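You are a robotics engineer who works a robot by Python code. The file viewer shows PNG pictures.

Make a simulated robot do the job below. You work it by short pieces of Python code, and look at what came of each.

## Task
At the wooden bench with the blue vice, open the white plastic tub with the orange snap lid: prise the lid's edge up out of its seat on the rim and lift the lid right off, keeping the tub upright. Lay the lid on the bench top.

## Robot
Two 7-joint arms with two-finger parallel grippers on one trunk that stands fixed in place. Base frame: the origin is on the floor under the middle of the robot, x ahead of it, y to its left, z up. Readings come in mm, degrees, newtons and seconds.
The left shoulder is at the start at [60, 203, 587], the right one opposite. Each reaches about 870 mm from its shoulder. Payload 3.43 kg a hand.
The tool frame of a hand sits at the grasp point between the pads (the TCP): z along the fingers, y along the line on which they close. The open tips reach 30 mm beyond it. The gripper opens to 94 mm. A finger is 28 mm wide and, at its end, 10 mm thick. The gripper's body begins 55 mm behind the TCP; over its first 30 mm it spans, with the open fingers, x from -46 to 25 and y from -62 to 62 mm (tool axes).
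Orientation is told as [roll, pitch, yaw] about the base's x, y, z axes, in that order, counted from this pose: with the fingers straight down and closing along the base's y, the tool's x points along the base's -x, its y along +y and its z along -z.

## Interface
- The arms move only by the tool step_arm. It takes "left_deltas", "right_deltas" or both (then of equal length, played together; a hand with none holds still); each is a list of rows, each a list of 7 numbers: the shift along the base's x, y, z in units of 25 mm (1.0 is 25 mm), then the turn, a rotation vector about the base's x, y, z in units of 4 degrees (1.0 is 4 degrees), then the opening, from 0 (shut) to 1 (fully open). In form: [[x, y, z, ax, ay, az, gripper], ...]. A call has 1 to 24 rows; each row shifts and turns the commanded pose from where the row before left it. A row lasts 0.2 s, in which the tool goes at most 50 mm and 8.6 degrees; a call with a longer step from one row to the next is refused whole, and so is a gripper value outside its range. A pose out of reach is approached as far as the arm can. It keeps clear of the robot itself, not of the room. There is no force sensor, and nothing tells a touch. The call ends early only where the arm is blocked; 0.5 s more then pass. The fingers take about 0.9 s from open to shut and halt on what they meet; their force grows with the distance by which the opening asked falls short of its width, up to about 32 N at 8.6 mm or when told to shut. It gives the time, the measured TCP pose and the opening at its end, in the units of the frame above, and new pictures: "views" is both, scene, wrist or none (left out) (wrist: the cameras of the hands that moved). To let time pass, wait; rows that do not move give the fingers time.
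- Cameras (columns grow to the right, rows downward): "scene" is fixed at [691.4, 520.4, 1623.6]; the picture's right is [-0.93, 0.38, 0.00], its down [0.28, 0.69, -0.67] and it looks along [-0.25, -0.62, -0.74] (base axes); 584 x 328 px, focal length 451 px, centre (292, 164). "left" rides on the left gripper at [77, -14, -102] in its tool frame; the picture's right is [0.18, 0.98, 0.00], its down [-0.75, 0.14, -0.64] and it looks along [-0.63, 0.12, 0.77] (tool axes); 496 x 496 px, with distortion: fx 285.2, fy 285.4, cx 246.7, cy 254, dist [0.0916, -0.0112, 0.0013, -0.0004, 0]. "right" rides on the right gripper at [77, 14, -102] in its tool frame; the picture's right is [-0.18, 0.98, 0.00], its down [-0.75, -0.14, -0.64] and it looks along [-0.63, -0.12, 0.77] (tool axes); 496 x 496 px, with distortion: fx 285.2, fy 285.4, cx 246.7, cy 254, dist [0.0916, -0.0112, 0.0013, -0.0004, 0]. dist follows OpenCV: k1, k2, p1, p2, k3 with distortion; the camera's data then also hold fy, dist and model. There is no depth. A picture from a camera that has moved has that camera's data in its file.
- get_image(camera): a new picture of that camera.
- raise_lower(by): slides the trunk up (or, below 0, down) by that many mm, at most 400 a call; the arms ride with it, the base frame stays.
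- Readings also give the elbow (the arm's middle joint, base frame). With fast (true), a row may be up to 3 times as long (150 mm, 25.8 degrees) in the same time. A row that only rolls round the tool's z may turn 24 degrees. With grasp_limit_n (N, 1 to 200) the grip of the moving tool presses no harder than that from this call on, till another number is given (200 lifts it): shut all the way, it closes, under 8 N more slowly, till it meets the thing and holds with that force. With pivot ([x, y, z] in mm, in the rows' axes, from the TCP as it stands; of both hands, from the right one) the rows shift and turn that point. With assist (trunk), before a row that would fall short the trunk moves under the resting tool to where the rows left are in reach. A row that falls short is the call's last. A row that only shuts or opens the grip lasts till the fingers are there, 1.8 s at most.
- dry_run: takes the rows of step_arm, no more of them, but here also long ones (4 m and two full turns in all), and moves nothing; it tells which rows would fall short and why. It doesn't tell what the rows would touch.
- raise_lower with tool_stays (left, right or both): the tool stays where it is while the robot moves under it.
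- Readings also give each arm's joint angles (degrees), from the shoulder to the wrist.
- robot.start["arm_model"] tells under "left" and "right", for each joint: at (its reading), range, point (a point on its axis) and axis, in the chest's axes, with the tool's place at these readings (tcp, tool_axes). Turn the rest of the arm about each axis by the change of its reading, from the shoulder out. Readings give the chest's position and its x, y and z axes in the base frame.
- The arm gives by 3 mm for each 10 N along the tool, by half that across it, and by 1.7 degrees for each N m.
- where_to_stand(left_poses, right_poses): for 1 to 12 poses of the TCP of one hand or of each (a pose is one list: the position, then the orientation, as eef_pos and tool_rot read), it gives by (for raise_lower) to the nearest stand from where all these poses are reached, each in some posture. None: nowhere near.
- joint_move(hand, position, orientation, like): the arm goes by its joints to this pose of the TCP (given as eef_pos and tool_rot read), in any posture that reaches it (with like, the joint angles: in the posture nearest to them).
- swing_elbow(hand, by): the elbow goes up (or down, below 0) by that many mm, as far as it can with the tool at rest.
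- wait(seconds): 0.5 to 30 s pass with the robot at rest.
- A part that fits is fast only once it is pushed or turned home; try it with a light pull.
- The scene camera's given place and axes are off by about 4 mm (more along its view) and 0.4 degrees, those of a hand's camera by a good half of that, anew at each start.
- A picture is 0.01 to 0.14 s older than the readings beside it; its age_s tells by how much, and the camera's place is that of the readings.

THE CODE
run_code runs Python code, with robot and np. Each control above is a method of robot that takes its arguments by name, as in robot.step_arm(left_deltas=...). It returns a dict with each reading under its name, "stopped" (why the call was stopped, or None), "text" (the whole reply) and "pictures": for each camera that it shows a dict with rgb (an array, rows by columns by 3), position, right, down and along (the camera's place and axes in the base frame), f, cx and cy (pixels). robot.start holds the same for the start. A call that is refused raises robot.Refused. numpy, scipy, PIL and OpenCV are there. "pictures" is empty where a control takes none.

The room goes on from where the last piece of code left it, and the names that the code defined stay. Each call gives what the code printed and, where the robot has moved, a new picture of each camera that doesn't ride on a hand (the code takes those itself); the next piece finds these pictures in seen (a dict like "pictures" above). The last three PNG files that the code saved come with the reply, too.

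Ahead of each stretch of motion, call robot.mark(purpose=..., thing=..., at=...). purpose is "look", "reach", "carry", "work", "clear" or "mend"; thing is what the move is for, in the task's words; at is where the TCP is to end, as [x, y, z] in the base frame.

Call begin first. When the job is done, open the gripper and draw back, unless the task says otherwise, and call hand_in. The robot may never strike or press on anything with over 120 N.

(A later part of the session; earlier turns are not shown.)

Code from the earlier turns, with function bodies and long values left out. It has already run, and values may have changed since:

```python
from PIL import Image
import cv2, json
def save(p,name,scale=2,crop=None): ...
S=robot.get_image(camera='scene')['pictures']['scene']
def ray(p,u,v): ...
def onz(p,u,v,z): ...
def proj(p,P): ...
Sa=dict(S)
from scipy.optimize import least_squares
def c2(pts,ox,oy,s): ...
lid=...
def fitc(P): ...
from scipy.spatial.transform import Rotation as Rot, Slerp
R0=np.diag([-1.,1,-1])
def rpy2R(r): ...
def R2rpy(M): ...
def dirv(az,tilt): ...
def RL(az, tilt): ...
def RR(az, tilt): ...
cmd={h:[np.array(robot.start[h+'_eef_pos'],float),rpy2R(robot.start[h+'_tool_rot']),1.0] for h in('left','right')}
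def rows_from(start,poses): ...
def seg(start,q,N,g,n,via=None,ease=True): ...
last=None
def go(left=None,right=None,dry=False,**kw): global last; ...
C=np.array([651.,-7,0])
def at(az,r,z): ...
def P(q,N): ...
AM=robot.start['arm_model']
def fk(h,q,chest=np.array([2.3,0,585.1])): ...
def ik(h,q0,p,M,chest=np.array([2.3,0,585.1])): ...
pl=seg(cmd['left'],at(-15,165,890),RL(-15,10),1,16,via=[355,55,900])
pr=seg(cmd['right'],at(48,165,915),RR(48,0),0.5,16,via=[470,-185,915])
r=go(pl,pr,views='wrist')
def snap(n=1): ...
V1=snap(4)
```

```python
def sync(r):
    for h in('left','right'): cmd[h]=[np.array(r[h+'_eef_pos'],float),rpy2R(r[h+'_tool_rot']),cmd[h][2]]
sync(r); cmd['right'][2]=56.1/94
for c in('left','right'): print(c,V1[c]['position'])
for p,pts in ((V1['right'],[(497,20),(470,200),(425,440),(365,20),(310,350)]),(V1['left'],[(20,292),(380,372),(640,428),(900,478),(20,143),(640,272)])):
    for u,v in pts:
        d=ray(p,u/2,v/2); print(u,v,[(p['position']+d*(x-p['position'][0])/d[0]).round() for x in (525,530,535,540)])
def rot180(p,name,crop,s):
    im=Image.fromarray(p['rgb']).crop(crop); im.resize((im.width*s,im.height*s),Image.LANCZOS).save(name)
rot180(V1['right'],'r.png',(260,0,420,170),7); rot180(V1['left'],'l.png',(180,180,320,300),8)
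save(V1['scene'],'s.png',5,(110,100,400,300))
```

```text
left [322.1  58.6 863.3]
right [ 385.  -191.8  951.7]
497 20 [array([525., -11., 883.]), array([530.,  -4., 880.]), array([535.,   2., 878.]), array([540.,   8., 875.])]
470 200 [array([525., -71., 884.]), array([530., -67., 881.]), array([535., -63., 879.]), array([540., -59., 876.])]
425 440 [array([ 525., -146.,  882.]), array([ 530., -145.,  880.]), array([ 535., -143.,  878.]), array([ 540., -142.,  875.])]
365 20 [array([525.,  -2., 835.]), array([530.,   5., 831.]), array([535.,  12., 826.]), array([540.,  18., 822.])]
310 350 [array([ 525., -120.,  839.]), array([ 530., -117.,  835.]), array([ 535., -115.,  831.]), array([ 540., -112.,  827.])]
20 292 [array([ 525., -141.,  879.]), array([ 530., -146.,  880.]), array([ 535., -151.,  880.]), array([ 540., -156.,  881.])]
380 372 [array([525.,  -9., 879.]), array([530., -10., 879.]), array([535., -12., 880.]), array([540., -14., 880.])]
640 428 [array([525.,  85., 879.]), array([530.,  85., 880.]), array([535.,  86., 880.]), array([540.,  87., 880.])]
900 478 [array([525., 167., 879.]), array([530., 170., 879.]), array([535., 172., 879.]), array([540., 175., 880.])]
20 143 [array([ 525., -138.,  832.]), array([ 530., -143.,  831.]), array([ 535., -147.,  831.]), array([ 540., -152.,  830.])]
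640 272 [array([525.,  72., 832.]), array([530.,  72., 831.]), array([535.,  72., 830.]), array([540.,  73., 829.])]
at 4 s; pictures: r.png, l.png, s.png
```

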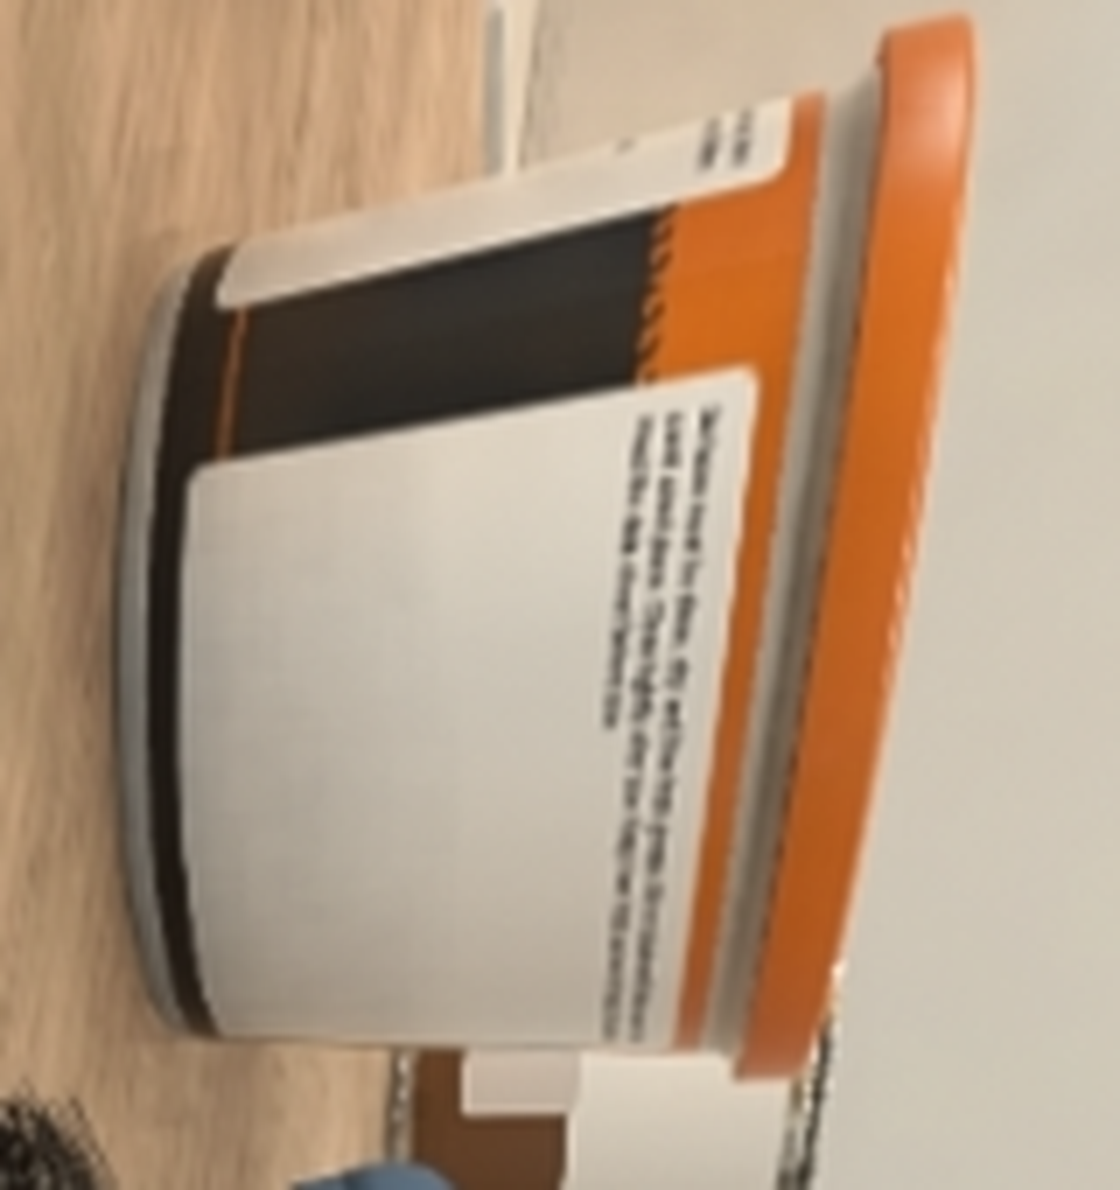

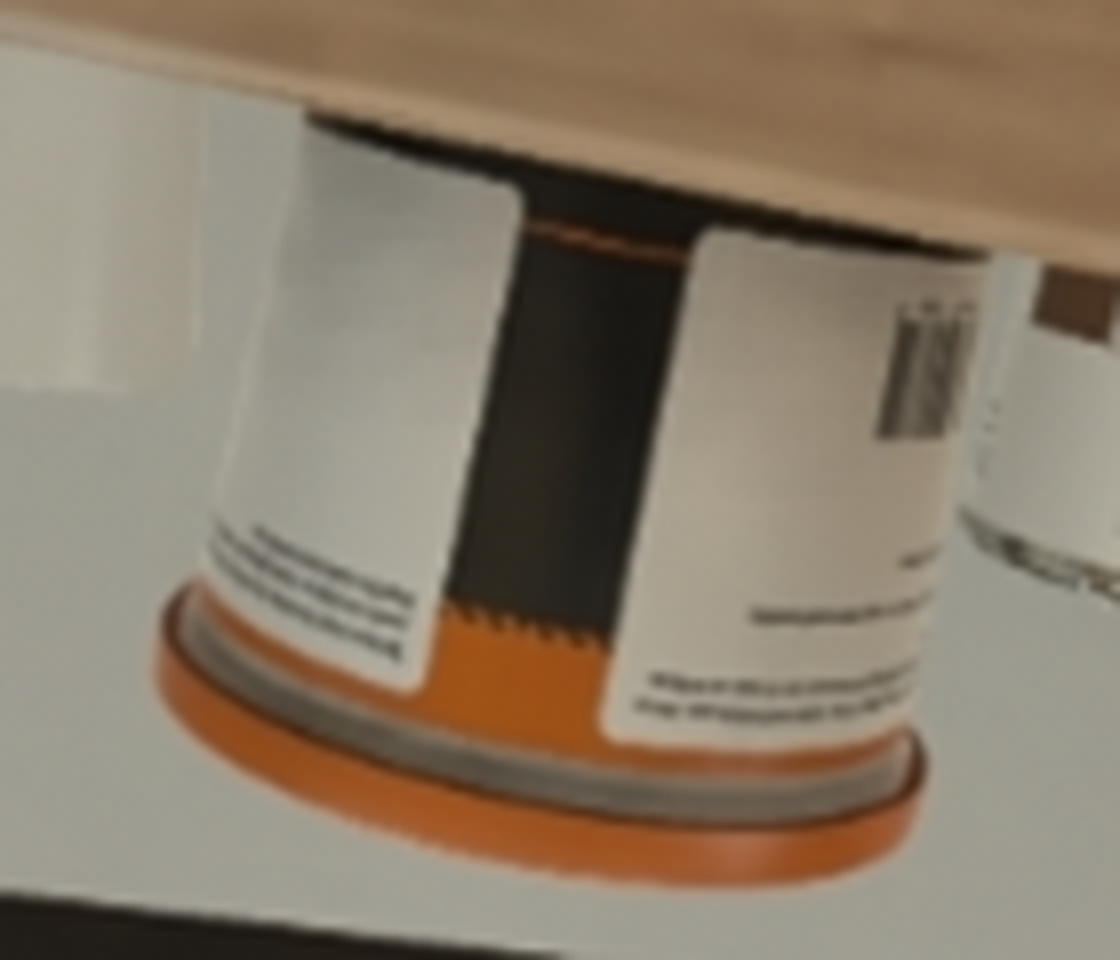

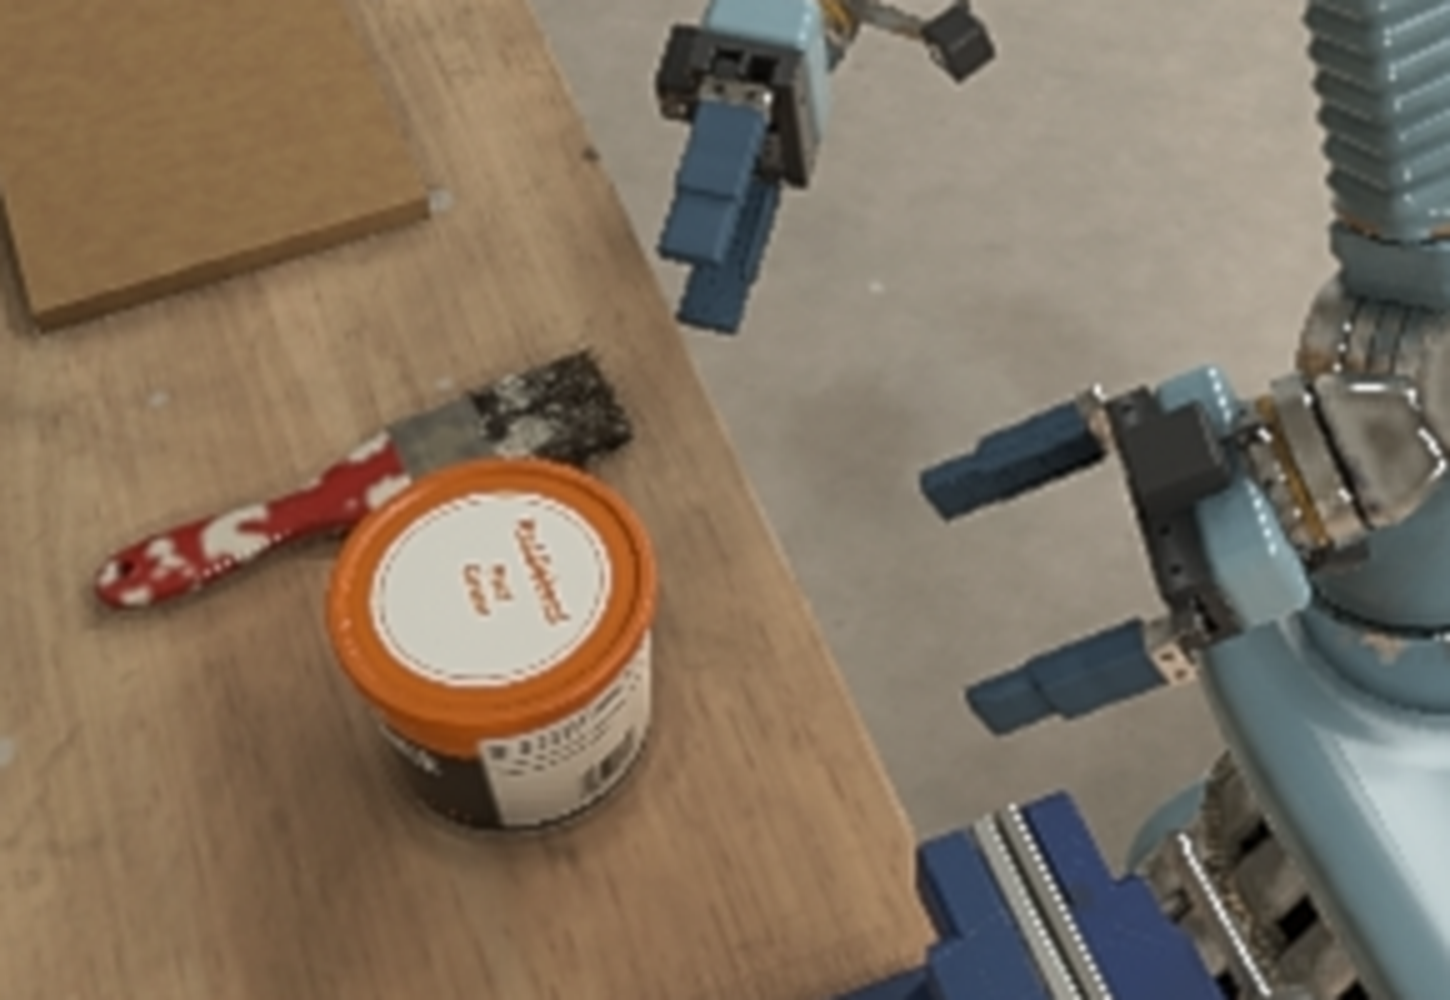

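```python
ZB=880.
def circ(cx,cy,r,z,n=720):
    a=np.linspace(0,2*np.pi,n,endpoint=False); return np.stack([cx+r*np.cos(a),cy+r*np.sin(a),np.full(n,z)],1)
def dcurve(p,Pts,uv):
    q=proj(p,Pts); uv=np.array(uv); a=q; b=np.roll(q,-1,0); ab=b-a
    t=np.clip(((uv[:,None]-a)*ab).sum(2)/(ab*ab).sum(1),0,1); return np.linalg.norm(uv[:,None]-(a+t[...,None]*ab),axis=2).min(1)
def coneres(p,uv,cx,cy,rb,k):
    out=[]
    for u,v in uv:
        d=ray(p,u,v); t=np.linspace(100,1000,3601); X=p['position']+t[:,None]*d
        out.append((np.hypot(X[:,0]-cx,X[:,1]-cy)-(rb+k*(X[:,2]-ZB))).min())
    return np.array(out)
Rr,Ll=V1['right'],V1['left']
r_sk=c2([(881,70),(868,220),(840,420),(808,620),(775,830),(745,1010)],260,0,7)
r_top=c2([(975,100),(962,260),(930,470),(893,680),(850,890)],260,0,7)
r_base=c2([(150,320),(122,470),(112,640),(117,800),(135,940),(165,1010)],260,0,7)
r_sil=c2([(235,245),(500,178),(810,92),(230,1036),(500,1045),(690,1049)],260,0,7)
r_lidsil=c2([(925,22),(770,1079)],260,0,7)
l_sk=c2([(175,660),(260,720),(400,775),(560,812),(720,830),(850,820),(915,790)],180,180,8)
l_top=c2([(200,745),(300,800),(450,850),(600,878),(750,887),(850,872)],180,180,8)
l_sil=c2([(300,135),(255,320),(200,560),(992,275),(960,480),(917,700)],180,180,8)
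l_lidsil=c2([(156,660),(929,775)],180,180,8)
def res(q):
    cx,cy,rb,k,rl,zs,zt,sx,sy=q
    return np.r_[dcurve(Rr,circ(cx,cy,rl,zs),r_sk),dcurve(Rr,circ(cx,cy,rl-1,zt),r_top),dcurve(Rr,circ(cx,cy,rb-1,ZB),r_base)*.5,coneres(Rr,r_sil,cx,cy,rb,k),coneres(Rr,r_lidsil,cx,cy,rl,0),
      dcurve(Ll,circ(cx,cy,rl,zs),l_sk),dcurve(Ll,circ(cx,cy,rl-1,zt),l_top),coneres(Ll,l_sil,cx,cy,rb,k),coneres(Ll,l_lidsil,cx,cy,rl,0),
      dcurve(S,circ(cx+sx,cy+sy,rl,zt-1),lid),sx/5,sy/5]
o=least_squares(res,[654,25,50,0.06,58,955,964,0,0],diff_step=1e-4,x_scale=[1,1,1,.01,1,1,1,1,1]); np.set_printoptions(suppress=True); print(o.x.round(3)); print(o.fun.round(1))
```

```text
[650.406  34.015  48.593   0.07   57.719 964.466 973.871   2.882  -1.546]
[ 0.4  0.7  0.3  0.2  0.4  0.3  0.7  1.2  0.8  0.4  0.1  0.6  0.6  0.5
  0.5  0.5  1.   0.5  0.1  0.2 -0.3 -0.4 -0.6  0.6  0.4  0.6  0.1  0.1
  0.4  0.3  0.5  0.4  0.2  0.8  1.2  1.3  1.1  0.8  0.3  0.5  0.2 -0.1
  0.5 -0.1  0.3  0.3  0.3  0.1  0.2  0.3  0.2  0.   0.2  0.2  0.5  0.
  0.8  0.6 -0.3]
at 4 s; pictures: none, as the robot has not moved
```

```python
def topview(p,z,name,x0=400,x1=1050,y0=-500,y1=350,s=1.6):
    xs=np.arange(x1,x0,-1/s); ys=np.arange(y1,y0,-1/s); X,Y=np.meshgrid(xs,ys,indexing='ij')
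    uv=proj(p,np.stack([X.ravel(),Y.ravel(),np.full(X.size,z)],1)).reshape(*X.shape,2).astype(np.float32)
    im=cv2.remap(p['rgb'],uv[...,0],uv[...,1],cv2.INTER_CUBIC).copy()
    for x in range(int(np.ceil(x0/50))*50,x1,50): cv2.line(im,(0,int((x1-x)*s)),(im.shape[1],int((x1-x)*s)),(255,255,255),1); cv2.putText(im,str(x),(2,int((x1-x)*s)-2),0,.5,(255,255,0),1)
    for y in range(int(np.ceil(y0/50))*50,y1,50): cv2.line(im,(int((y1-y)*s),0),(int((y1-y)*s),im.shape[0]),(255,255,255),1); cv2.putText(im,str(y),(int((y1-y)*s)+2,14),0,.5,(255,255,0),1)
    Image.fromarray(im).save(name)
topview(Sa,880,'top.png')
C=np.array([650.4,34,0])
AL,AR=-10,43
for q,N in [(at(AL,52.5,904),RL(AL,10))]:
    print('L',q.round(),robot.where_to_stand(left_poses=[P(q,N)])['text'])
for q,N in [(at(AR,85,969),RR(AR,0)),(at(AR,85,1020),RR(AR,-15)),([700,-30,910],RR(40,25)),([630,-185,910],RR(0,25))]:
    print('R',np.round(q),robot.where_to_stand(right_poses=[P(q,N)])['text'])
```

```text
L [599.  43. 904.] by: 0.0
R [588. -24. 969.] by: 100.0
R [ 588.  -24. 1020.] by: 100.0
R [700 -30 910] by: 100.0
R [ 630 -185  910] by: 100.0
at 4 s; pictures: scene, top.png
```

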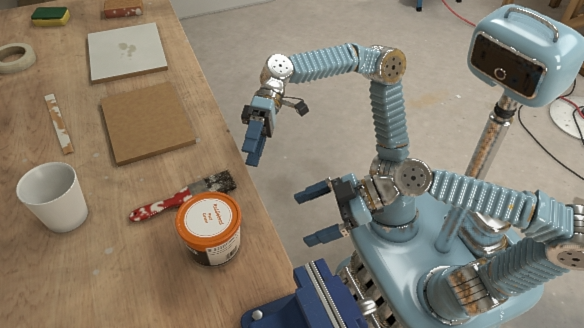

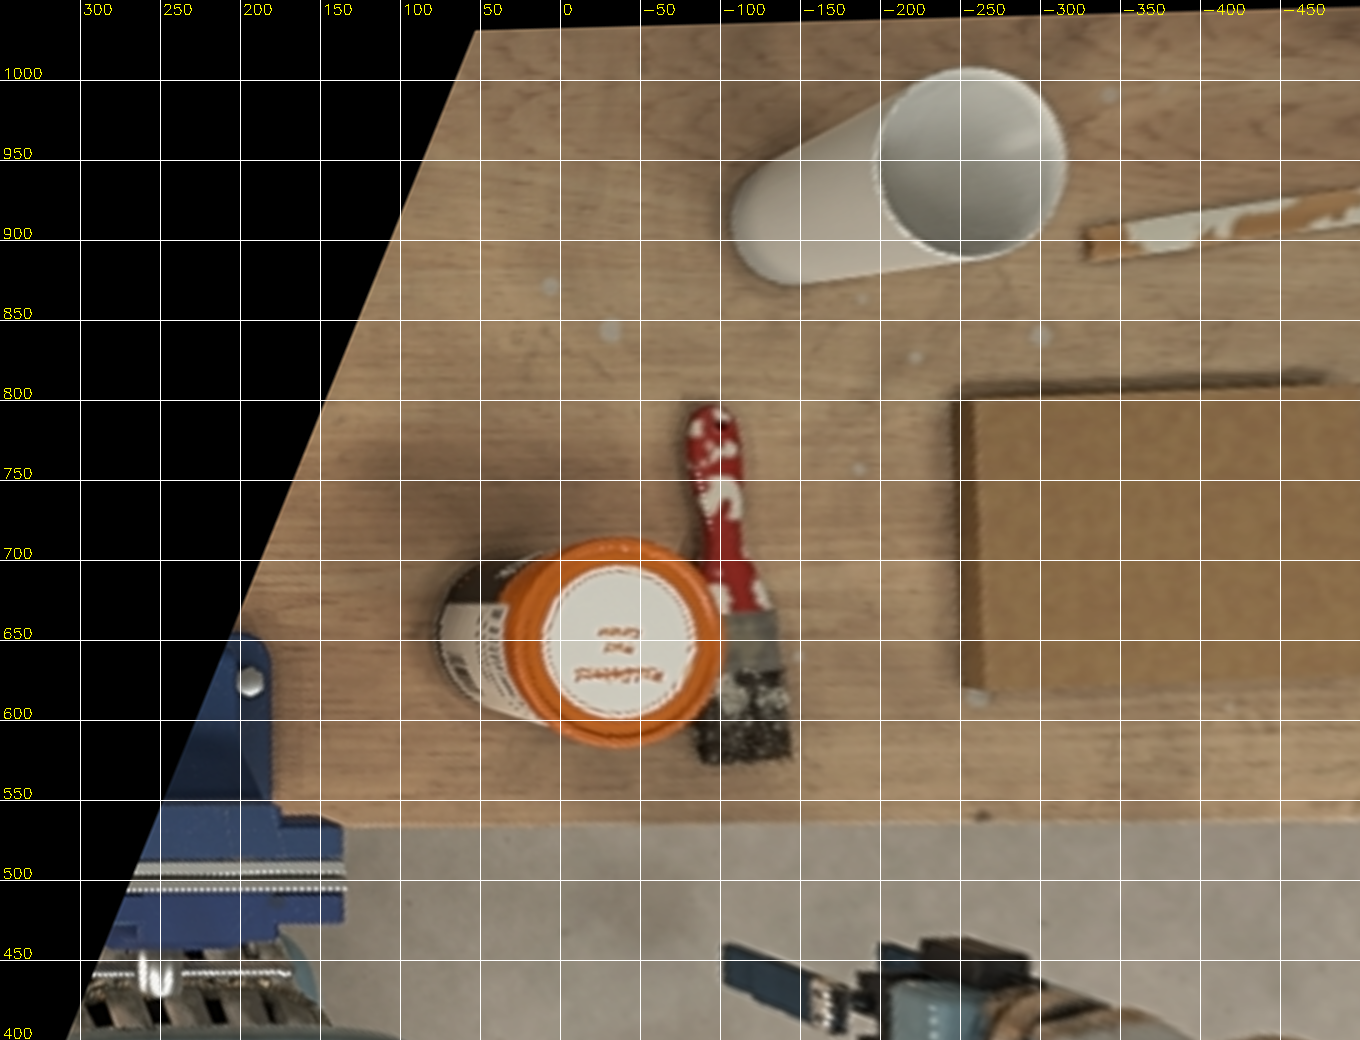

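```python
pl=seg(cmd['left'],at(AL,85,906),RL(AL,10),1,10,via=[480,52,918])
pr=seg(cmd['right'],at(AR,120,969),RR(AR,0),0.32,10,via=[505,-120,975])
print(go(pl,pr,dry=True)['text'])
pl2=pl+seg(pl[-1],at(AL,52.5,904),RL(AL,10),1,4); pr2=pr+seg(pr[-1],at(AR,85,969),RR(AR,0),0.32,4)
print(go(pl2,pr2,dry=True)['text'])
def drr(poses):
    return robot.dry_run(right_deltas=rows_from(cmd['right'],poses))['text']
print(drr([pr[4],pr[-1],pr2[-1],[at(AR,85,1010),RR(AR,-12),0],[np.array([640,-150,1000]),RR(15,0),0],[np.array([672,-180,920]),RR(0,15),0],[np.array([672,-180,905]),RR(0,25),0]]))
print(drr([pr[4],pr[-1],pr2[-1],[at(AR,85,1010),RR(AR,-12),0],[np.array([680,-60,1020]),RR(45,0),0],[np.array([725,-60,920]),RR(45,15),0],[np.array([725,-60,905]),RR(45,25),0]]))
for h,path in(('left',pl2),('right',pr2)):
    q=np.array(last[h+'_joint angles'])
    for i,(p,M,g) in enumerate(path):
        q,e=ik(h,q,p,M)
        if i%3==1: pts=fk(h,q)[2]; print(h,i,q.round(),round(e,1),'tcp',p.round(),'elbow',pts[3].round(),'wrist',pts[5].round())
```

```text
every row is in reach
every row is in reach
every row is in reach
every row is in reach
left 1 [  5.  -9.  47. 106. -55.  38.  53.] 0.0 tcp [459.  48. 898.] elbow [ 35. 293. 918.] wrist [274.  89. 974.]
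left 4 [  7.  -4.  49. 104. -68.  36.  61.] 0.0 tcp [494.  50. 908.] elbow [ 64. 295. 919.] wrist [302.  89. 968.]
left 7 [  7.   4.  49. 101. -86.  36.  72.] 0.0 tcp [542.  50. 909.] elbow [111. 299. 914.] wrist [345.  86. 952.]
left 10 [  5.   9.  48.  98. -95.  37.  76.] 0.0 tcp [573.  48. 906.] elbow [143. 299. 908.] wrist [374.  83. 941.]
left 13 [  4.  14.  47.  94. -97.  38.  75.] 0.0 tcp [599.  43. 904.] elbow [171. 297. 900.] wrist [400.  78. 940.]
right 1 [-37.  -5. -27.  90.  41.  49.  21.] 0.0 tcp [ 505. -149.  928.] elbow [  73. -332.  906.] wrist [ 382. -305.  979.]
right 4 [-40.  -3. -24.  90.  44.  38.  23.] 0.0 tcp [ 519. -113.  957.] elbow [  81. -324.  909.] wrist [ 384. -263.  987.]
right 7 [-42.   2. -22.  90.  55.  27.  17.] 0.0 tcp [547. -69. 969.] elbow [ 102. -303.  914.] wrist [ 401. -212.  978.]
right 10 [-41.   6. -20.  89.  65.  22.   9.] 0.0 tcp [568. -43. 969.] elbow [ 121. -286.  916.] wrist [ 418. -183.  969.]
right 13 [-41.  10. -20.  84.  67.  22.   9.] 0.0 tcp [588. -24. 969.] elbow [ 141. -267.  916.] wrist [ 438. -164.  969.]
at 4 s; pictures: scene
```

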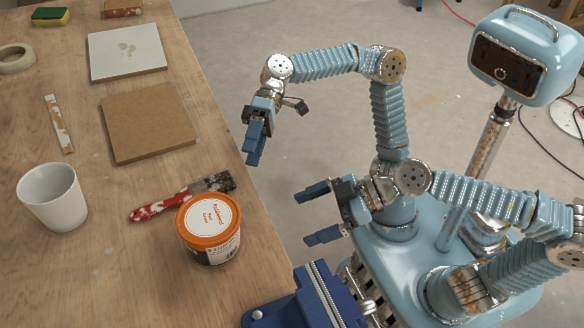

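```python
def box(xr,yr,zr,n=4): return np.array([[x,y,z] for x in np.linspace(*xr,n) for y in np.linspace(*yr,n) for z in np.linspace(*zr,n)])
def handpts(h,g):
    w=g*47; s=-14 if h=='left' else 14; d={}
    d['finger']=np.vstack([box((-14,14),(k*w,k*(w+10)),(10,30)) for k in(1,-1)]+[box((-15,15),(k*w,k*(w+19)),(-55,10)) for k in(1,-1)])
    d['body']=np.vstack([box((-25,25),(-max(55,w+15),max(55,w+15)),(-85,-55),6),box((-46,0),(-20,20),(-85,-55)),box((-32,32),(-58,58),(-120,-85),6),box((-45,45),(-45,45),(-250,-120),6)])
    d['cam']=box((62,100),(s-18,s+18),(-125,-87)); return d
def dbox(Pn,lo,hi):
    q=np.maximum(np.array(lo)-Pn,Pn-np.array(hi)); return (np.linalg.norm(np.maximum(q,0),axis=1)+np.minimum(q.max(1),0)).min()
def dtub(Pn):
    r=np.hypot(*(Pn[:,:2]-C[:2]).T); R_=np.where(Pn[:,2]>964.5,57.7,48.6+.07*(Pn[:,2]-880)); q=np.stack([r-R_,Pn[:,2]-974],1)
    return (np.linalg.norm(np.maximum(q,0),axis=1)+np.minimum(q.max(1),0)).min()
def clear(h,path):
    for i,(p,M,g) in enumerate(path):
        o=[]
        for k,Pn in handpts(h,g).items():
            W=Pn@M.T+p; o.append('%s b%.0f v%.0f t%.0f br%.0f m%.0f'%(k,dbox(W,(529,-2000,740),(1500,900,880)),dbox(W,(430,165,780),(660,400,1010)),dtub(W),dbox(W,(572,-142,880),(798,-76,898)),dbox(W,(618,-490,880),(805,-248,893))))
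        print(h,i,np.round(p),' | '.join(o))
pl=seg(cmd['left'],at(AL,85,907),RL(AL,10),1,10,via=[480,50,920])
clear('left',pl+[[at(AL,52.5,904),RL(AL,10),1]]); clear('right',[cmd['right']]+pr)
```

```text
left 0 [453.  46. 894.] finger b34 v44 t114 br115 m273 | body b117 v48 t174 br191 m330 | cam b177 v121 t253 br254 m395
left 1 [459.  47. 899.] finger b31 v43 t108 br110 m271 | body b113 v46 t169 br187 m327 | cam b170 v117 t246 br248 m391
left 2 [468.  48. 903.] finger b24 v41 t99 br104 m267 | body b106 v44 t159 br181 m323 | cam b161 v111 t237 br240 m384
left 3 [480.  48. 907.] finger b15 v41 t89 br95 m262 | body b97 v42 t150 br172 m317 | cam b149 v105 t224 br229 m376
left 4 [494.  49. 909.] finger b7 v40 t76 br86 m257 | body b84 v39 t138 br162 m310 | cam b134 v99 t210 br216 m366
left 5 [510.  49. 911.] finger b9 v40 t63 br77 m252 | body b69 v38 t124 br149 m301 | cam b117 v95 t193 br201 m355
left 6 [526.  49. 911.] finger b10 v41 t49 br70 m247 | body b53 v38 t110 br135 m292 | cam b99 v92 t176 br186 m344
left 7 [542.  49. 910.] finger b10 v41 t36 br65 m243 | body b38 v37 t96 br122 m284 | cam b82 v90 t159 br173 m335
left 8 [556.  49. 908.] finger b9 v41 t27 br61 m239 | body b24 v37 t86 br111 m277 | cam b68 v88 t145 br162 m327
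left 9 [567.  49. 907.] finger b8 v41 t20 br59 m236 | body b15 v38 t77 br102 m272 | cam b57 v88 t134 br154 m321
left 10 [599.  43. 904.] finger b5 v47 t0 br53 m226 | body b9 v43 t45 br78 m254 | cam b25 v94 t102 br130 m302
right 0 [ 504. -162.  911.] finger b1 v286 t153 br46 m126 | body b37 v340 t224 br114 m113 | cam b135 v331 t271 br179 m225
right 1 [ 504. -157.  918.] finger b1 v281 t148 br43 m129 | body b43 v335 t221 br112 m116 | cam b138 v325 t265 br179 m228
right 2 [ 505. -149.  928.] finger b6 v275 t142 br41 m133 | body b45 v328 t217 br108 m119 | cam b141 v316 t259 br178 m231
right 3 [ 508. -139.  939.] finger b17 v266 t129 br38 m138 | body b45 v319 t210 br102 m123 | cam b143 v305 t252 br177 m235
right 4 [ 512. -127.  949.] finger b26 v255 t118 br35 m144 | body b46 v307 t202 br95 m127 | cam b143 v290 t242 br174 m239
right 5 [ 519. -113.  957.] finger b36 v242 t105 br35 m151 | body b45 v294 t190 br84 m131 | cam b142 v274 t229 br170 m243
right 6 [527. -97. 964.] finger b44 v228 t90 br37 m158 | body b43 v280 t175 br71 m136 | cam b138 v256 t215 br165 m246
right 7 [537. -82. 968.] finger b49 v214 t74 br37 m163 | body b40 v266 t159 br61 m141 | cam b132 v239 t199 br157 m249
right 8 [547. -69. 969.] finger b53 v201 t58 br36 m169 | body b37 v253 t143 br52 m145 | cam b125 v222 t183 br148 m252
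right 9 [556. -57. 969.] finger b54 v190 t45 br39 m175 | body b36 v241 t128 br43 m144 | cam b117 v209 t169 br140 m254
right 10 [563. -48. 969.] finger b55 v182 t34 br39 m179 | body b32 v232 t117 br36 m145 | cam b112 v199 t158 br134 m256
at 4 s; pictures: none, as the robot has not moved
```

```python
pl=seg(cmd['left'],at(AL,85,908),RL(AL,10),1,10,via=[475,50,928])
pr=seg(cmd['right'],at(AR,115,969),RR(AR,0),0.32,10,via=[492,-125,982])
robot.mark(purpose='reach',thing='white plastic tub and its orange snap lid',at=[float(v) for v in pr[-1][0]])
r=go(pl,pr)
V2=snap(4); save(V2['left'],'l.png');save(V2['right'],'r.png')
```

```text
t: 7.2
left_eef_pos: [565.1, 49.4, 909.3]
left_tool_rot: [0.8, -79.9, -10.9]
left_finger_gap: 93.9
left_joint angles: [6.5, 7.5, 48.9, 98.9, -92.7, 36.4, 75.4]
left_elbow: [131.4, 301.9, 907.6]
right_eef_pos: [564.4, -43.9, 970.9]
right_tool_rot: [89.9, -0.2, -46.8]
right_finger_gap: 30.0
right_joint angles: [-40.8, 5.0, -19.2, 88.8, 63.7, 22.0, 9.8]
right_elbow: [115.5, -288.5, 915.7]
left joints allow a turn about the tool's z of: [240.0, -90.0]
right joints allow a turn about the tool's z of: [160.0, -180.0]
trunk travel left (down, up): [-141.0, 109.0]
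chest position: [2.5, -0.1, 585.1]
chest axes: [[1.0, 0.0, -0.0018], [0.0, 1.0, 0.0001], [0.0018, -0.0001, 1.0]]
left err [-1.6  0.6  1.3] [ 0.2  0.1 -0.1]
right err [-1.9  0.5  1.9] [-0.2 -0.1  0.2]
at 7 s; pictures: scene, l.png, r.png
```

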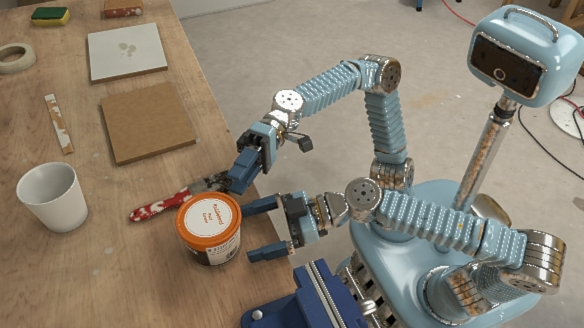

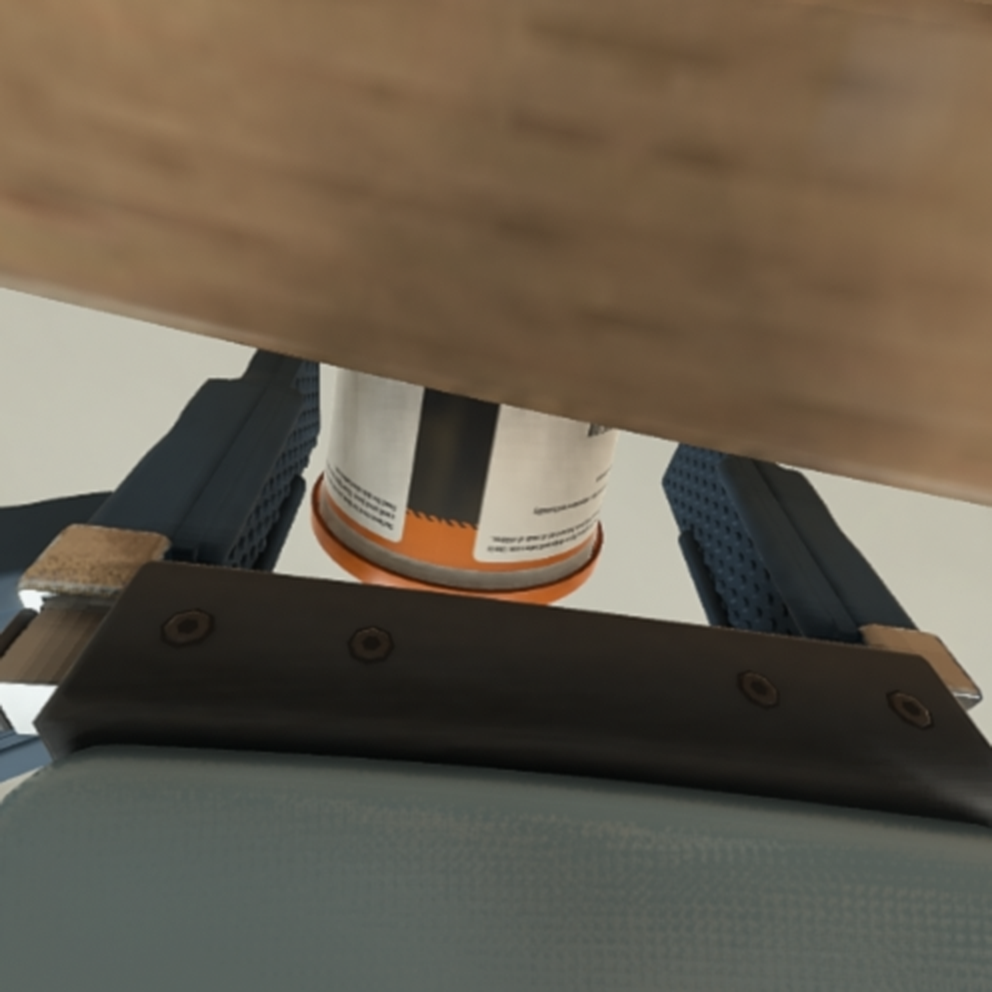

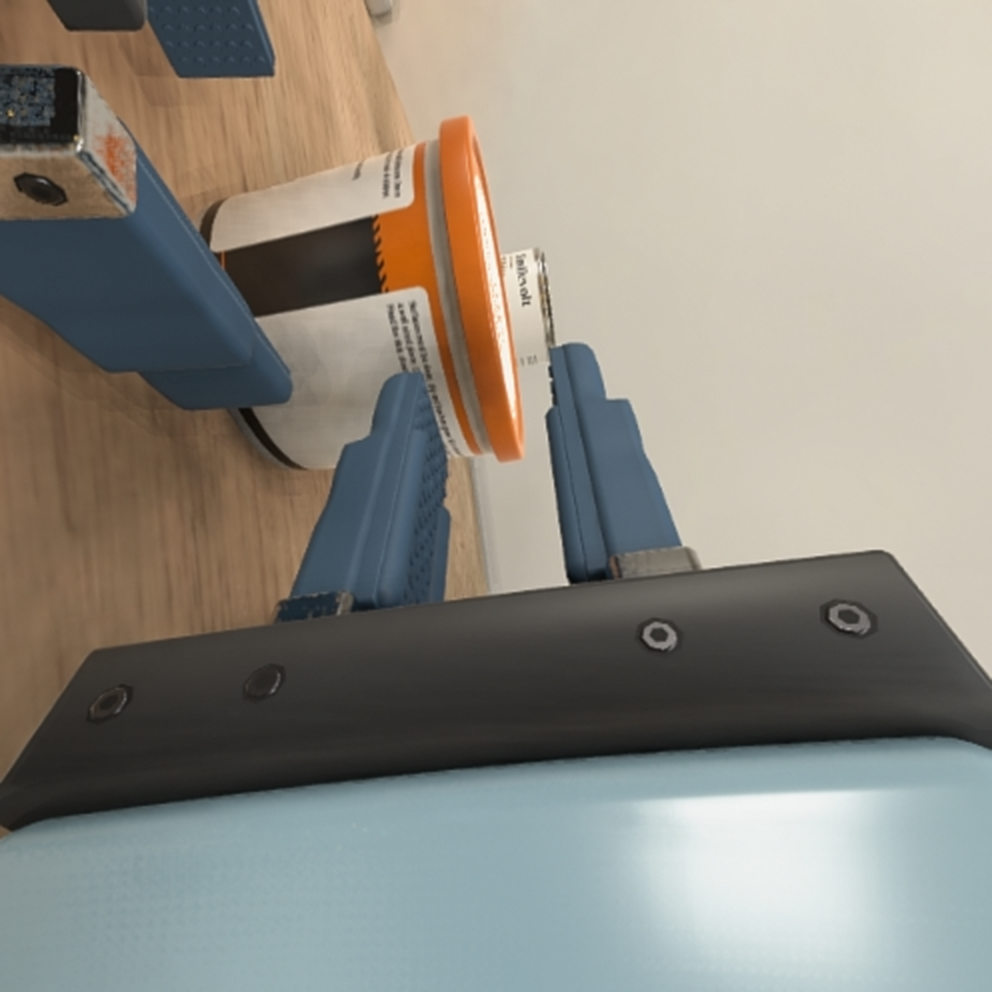

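```python
def overlay(p,name,crop,s,curves,pts=()):
    im=np.array(Image.fromarray(p['rgb']).crop(crop).resize(((crop[2]-crop[0])*s,(crop[3]-crop[1])*s),Image.LANCZOS))
    f=lambda X:((proj(p,X)-crop[:2]+0.5)*s).round().astype(np.int32)
    for cv in curves:
        for u,v in f(cv): cv2.circle(im,(int(u),int(v)),1,(0,255,0),-1)
    for X in pts:
        for u,v in f(X): cv2.circle(im,(int(u),int(v)),3,(255,0,255),-1)
    Image.fromarray(im).save(name)
def tips(r,h):
    M=rpy2R(r[h+'_tool_rot']);w=r[h+'_finger_gap']/2
    return np.array([[x,y,30] for x in(-14,0,14) for y in(-w,w)])@M.T+r[h+'_eef_pos']
def tubc(c=None):
    c=C if c is None else c
    return [circ(c[0],c[1],57.7,964.5,120),circ(c[0],c[1],56.7,973.9,120),circ(c[0],c[1],48.6,880,120),circ(c[0],c[1],52.8,940,120)]
overlay(V2['right'],'r.png',(90,40,310,260),5,tubc(),[tips(r,'right'),tips(r,'left')])
overlay(V2['left'],'l.png',(130,150,370,320),5,tubc(),[tips(r,'left')])
```

```text
at 7 s; pictures: r.png, l.png
```

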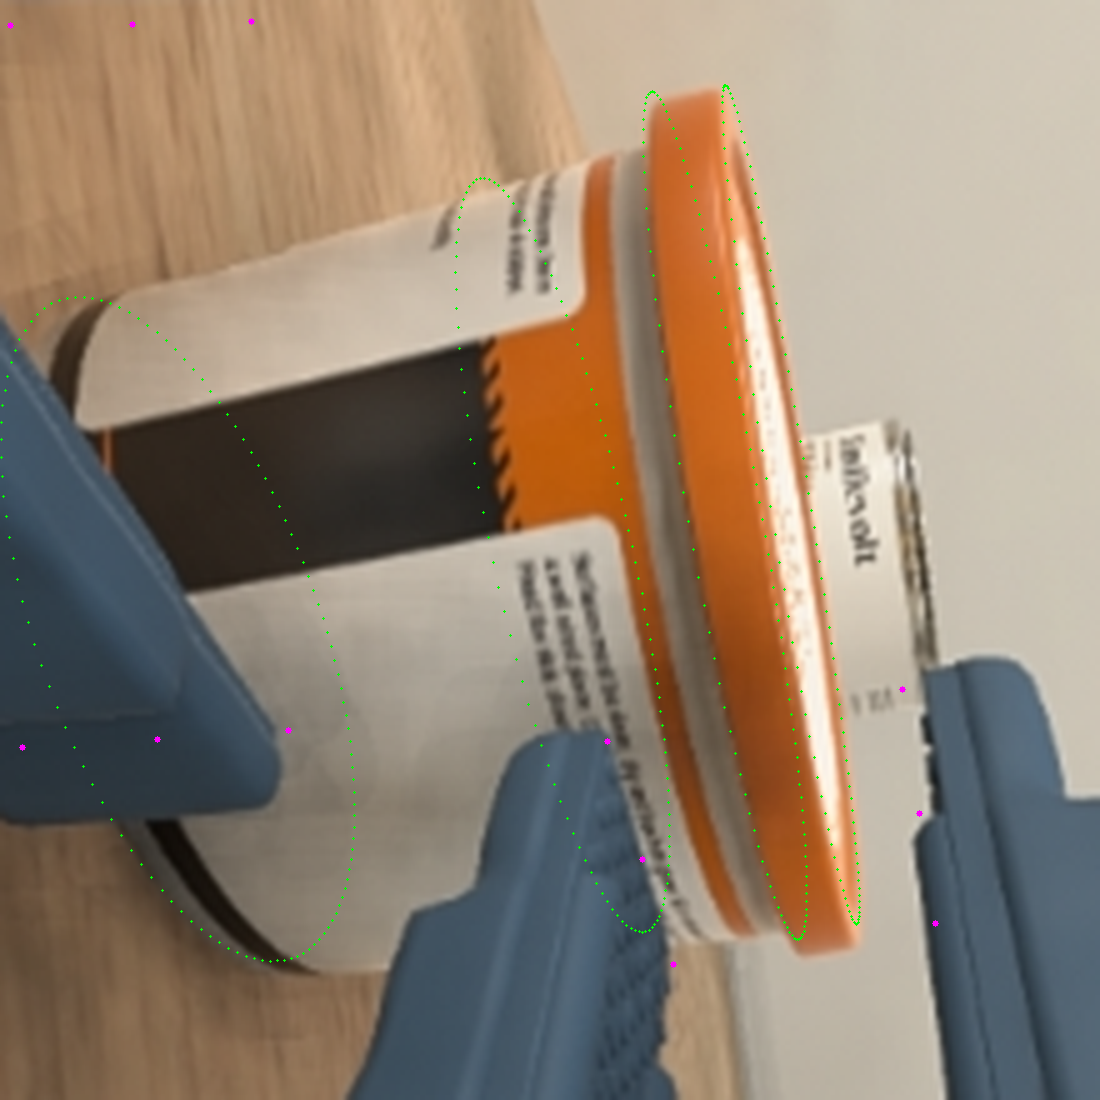

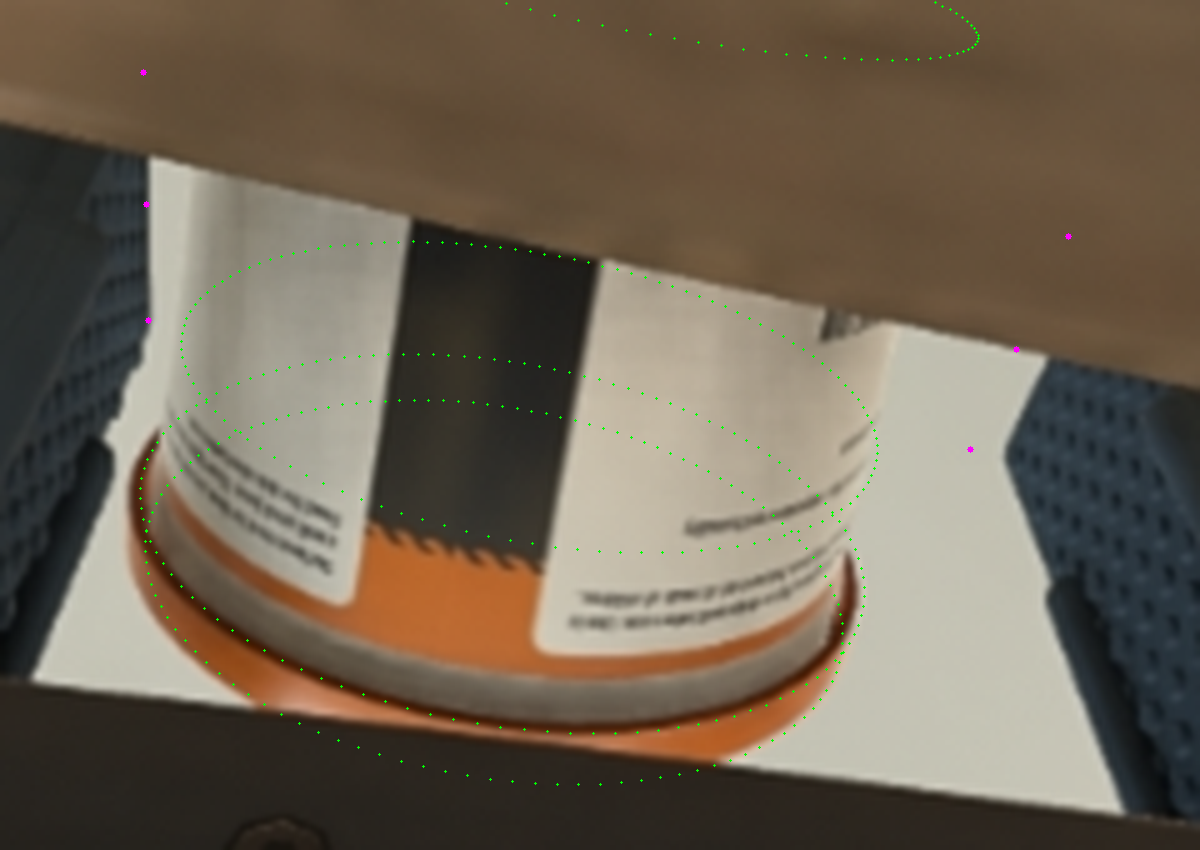

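```python
C=np.array([650.3,32.2,0])
q=at(AL,51.0,904)
robot.mark(purpose='reach',thing='white plastic tub (hold its wall)',at=[float(v) for v in q])
pl=seg(cmd['left'],q,RL(AL,10),1,5)
pl+= [[q,RL(AL,10),1.0],[q,RL(AL,10),0.0]]
r=go(pl)
V3=snap(4)
overlay(V3['right'],'r.png',(90,40,310,260),5,tubc(),[tips(r,'right'),tips(r,'left')])
overlay(V3['left'],'l.png',(110,150,390,320),4,tubc(),[tips(r,'left')])
save(V3['scene'],'s.png',6,(150,140,340,290))
```

```text
t: 9.9
left_eef_pos: [595.6, 41.2, 904.6]
left_tool_rot: [0.0, -79.9, -9.8]
left_finger_gap: 0.0
left_joint angles: [3.7, 14.3, 47.9, 93.3, -96.1, 38.9, 74.2]
left_elbow: [169.5, 297.9, 901.8]
right_eef_pos: [564.6, -43.7, 970.6]
right_tool_rot: [89.9, -0.2, -46.8]
right_finger_gap: 30.0
right_joint angles: [-40.8, 5.0, -19.2, 88.9, 63.6, 22.0, 9.8]
right_elbow: [115.5, -288.5, 915.7]
left joints allow a turn about the tool's z of: [240.0, -100.0]
trunk travel left (down, up): [-141.0, 109.0]
chest position: [2.6, -0.2, 585.1]
chest axes: [[1.0, 0.0, -0.002], [0.0, 1.0, 0.0001], [0.002, -0.0001, 1.0]]
left err [-4.5  0.1  0.6] [0.  0.1 0.2]
right err [-1.7  0.7  1.6] [-0.2 -0.1  0.2]
at 10 s; pictures: scene, r.png, l.png, s.png
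```

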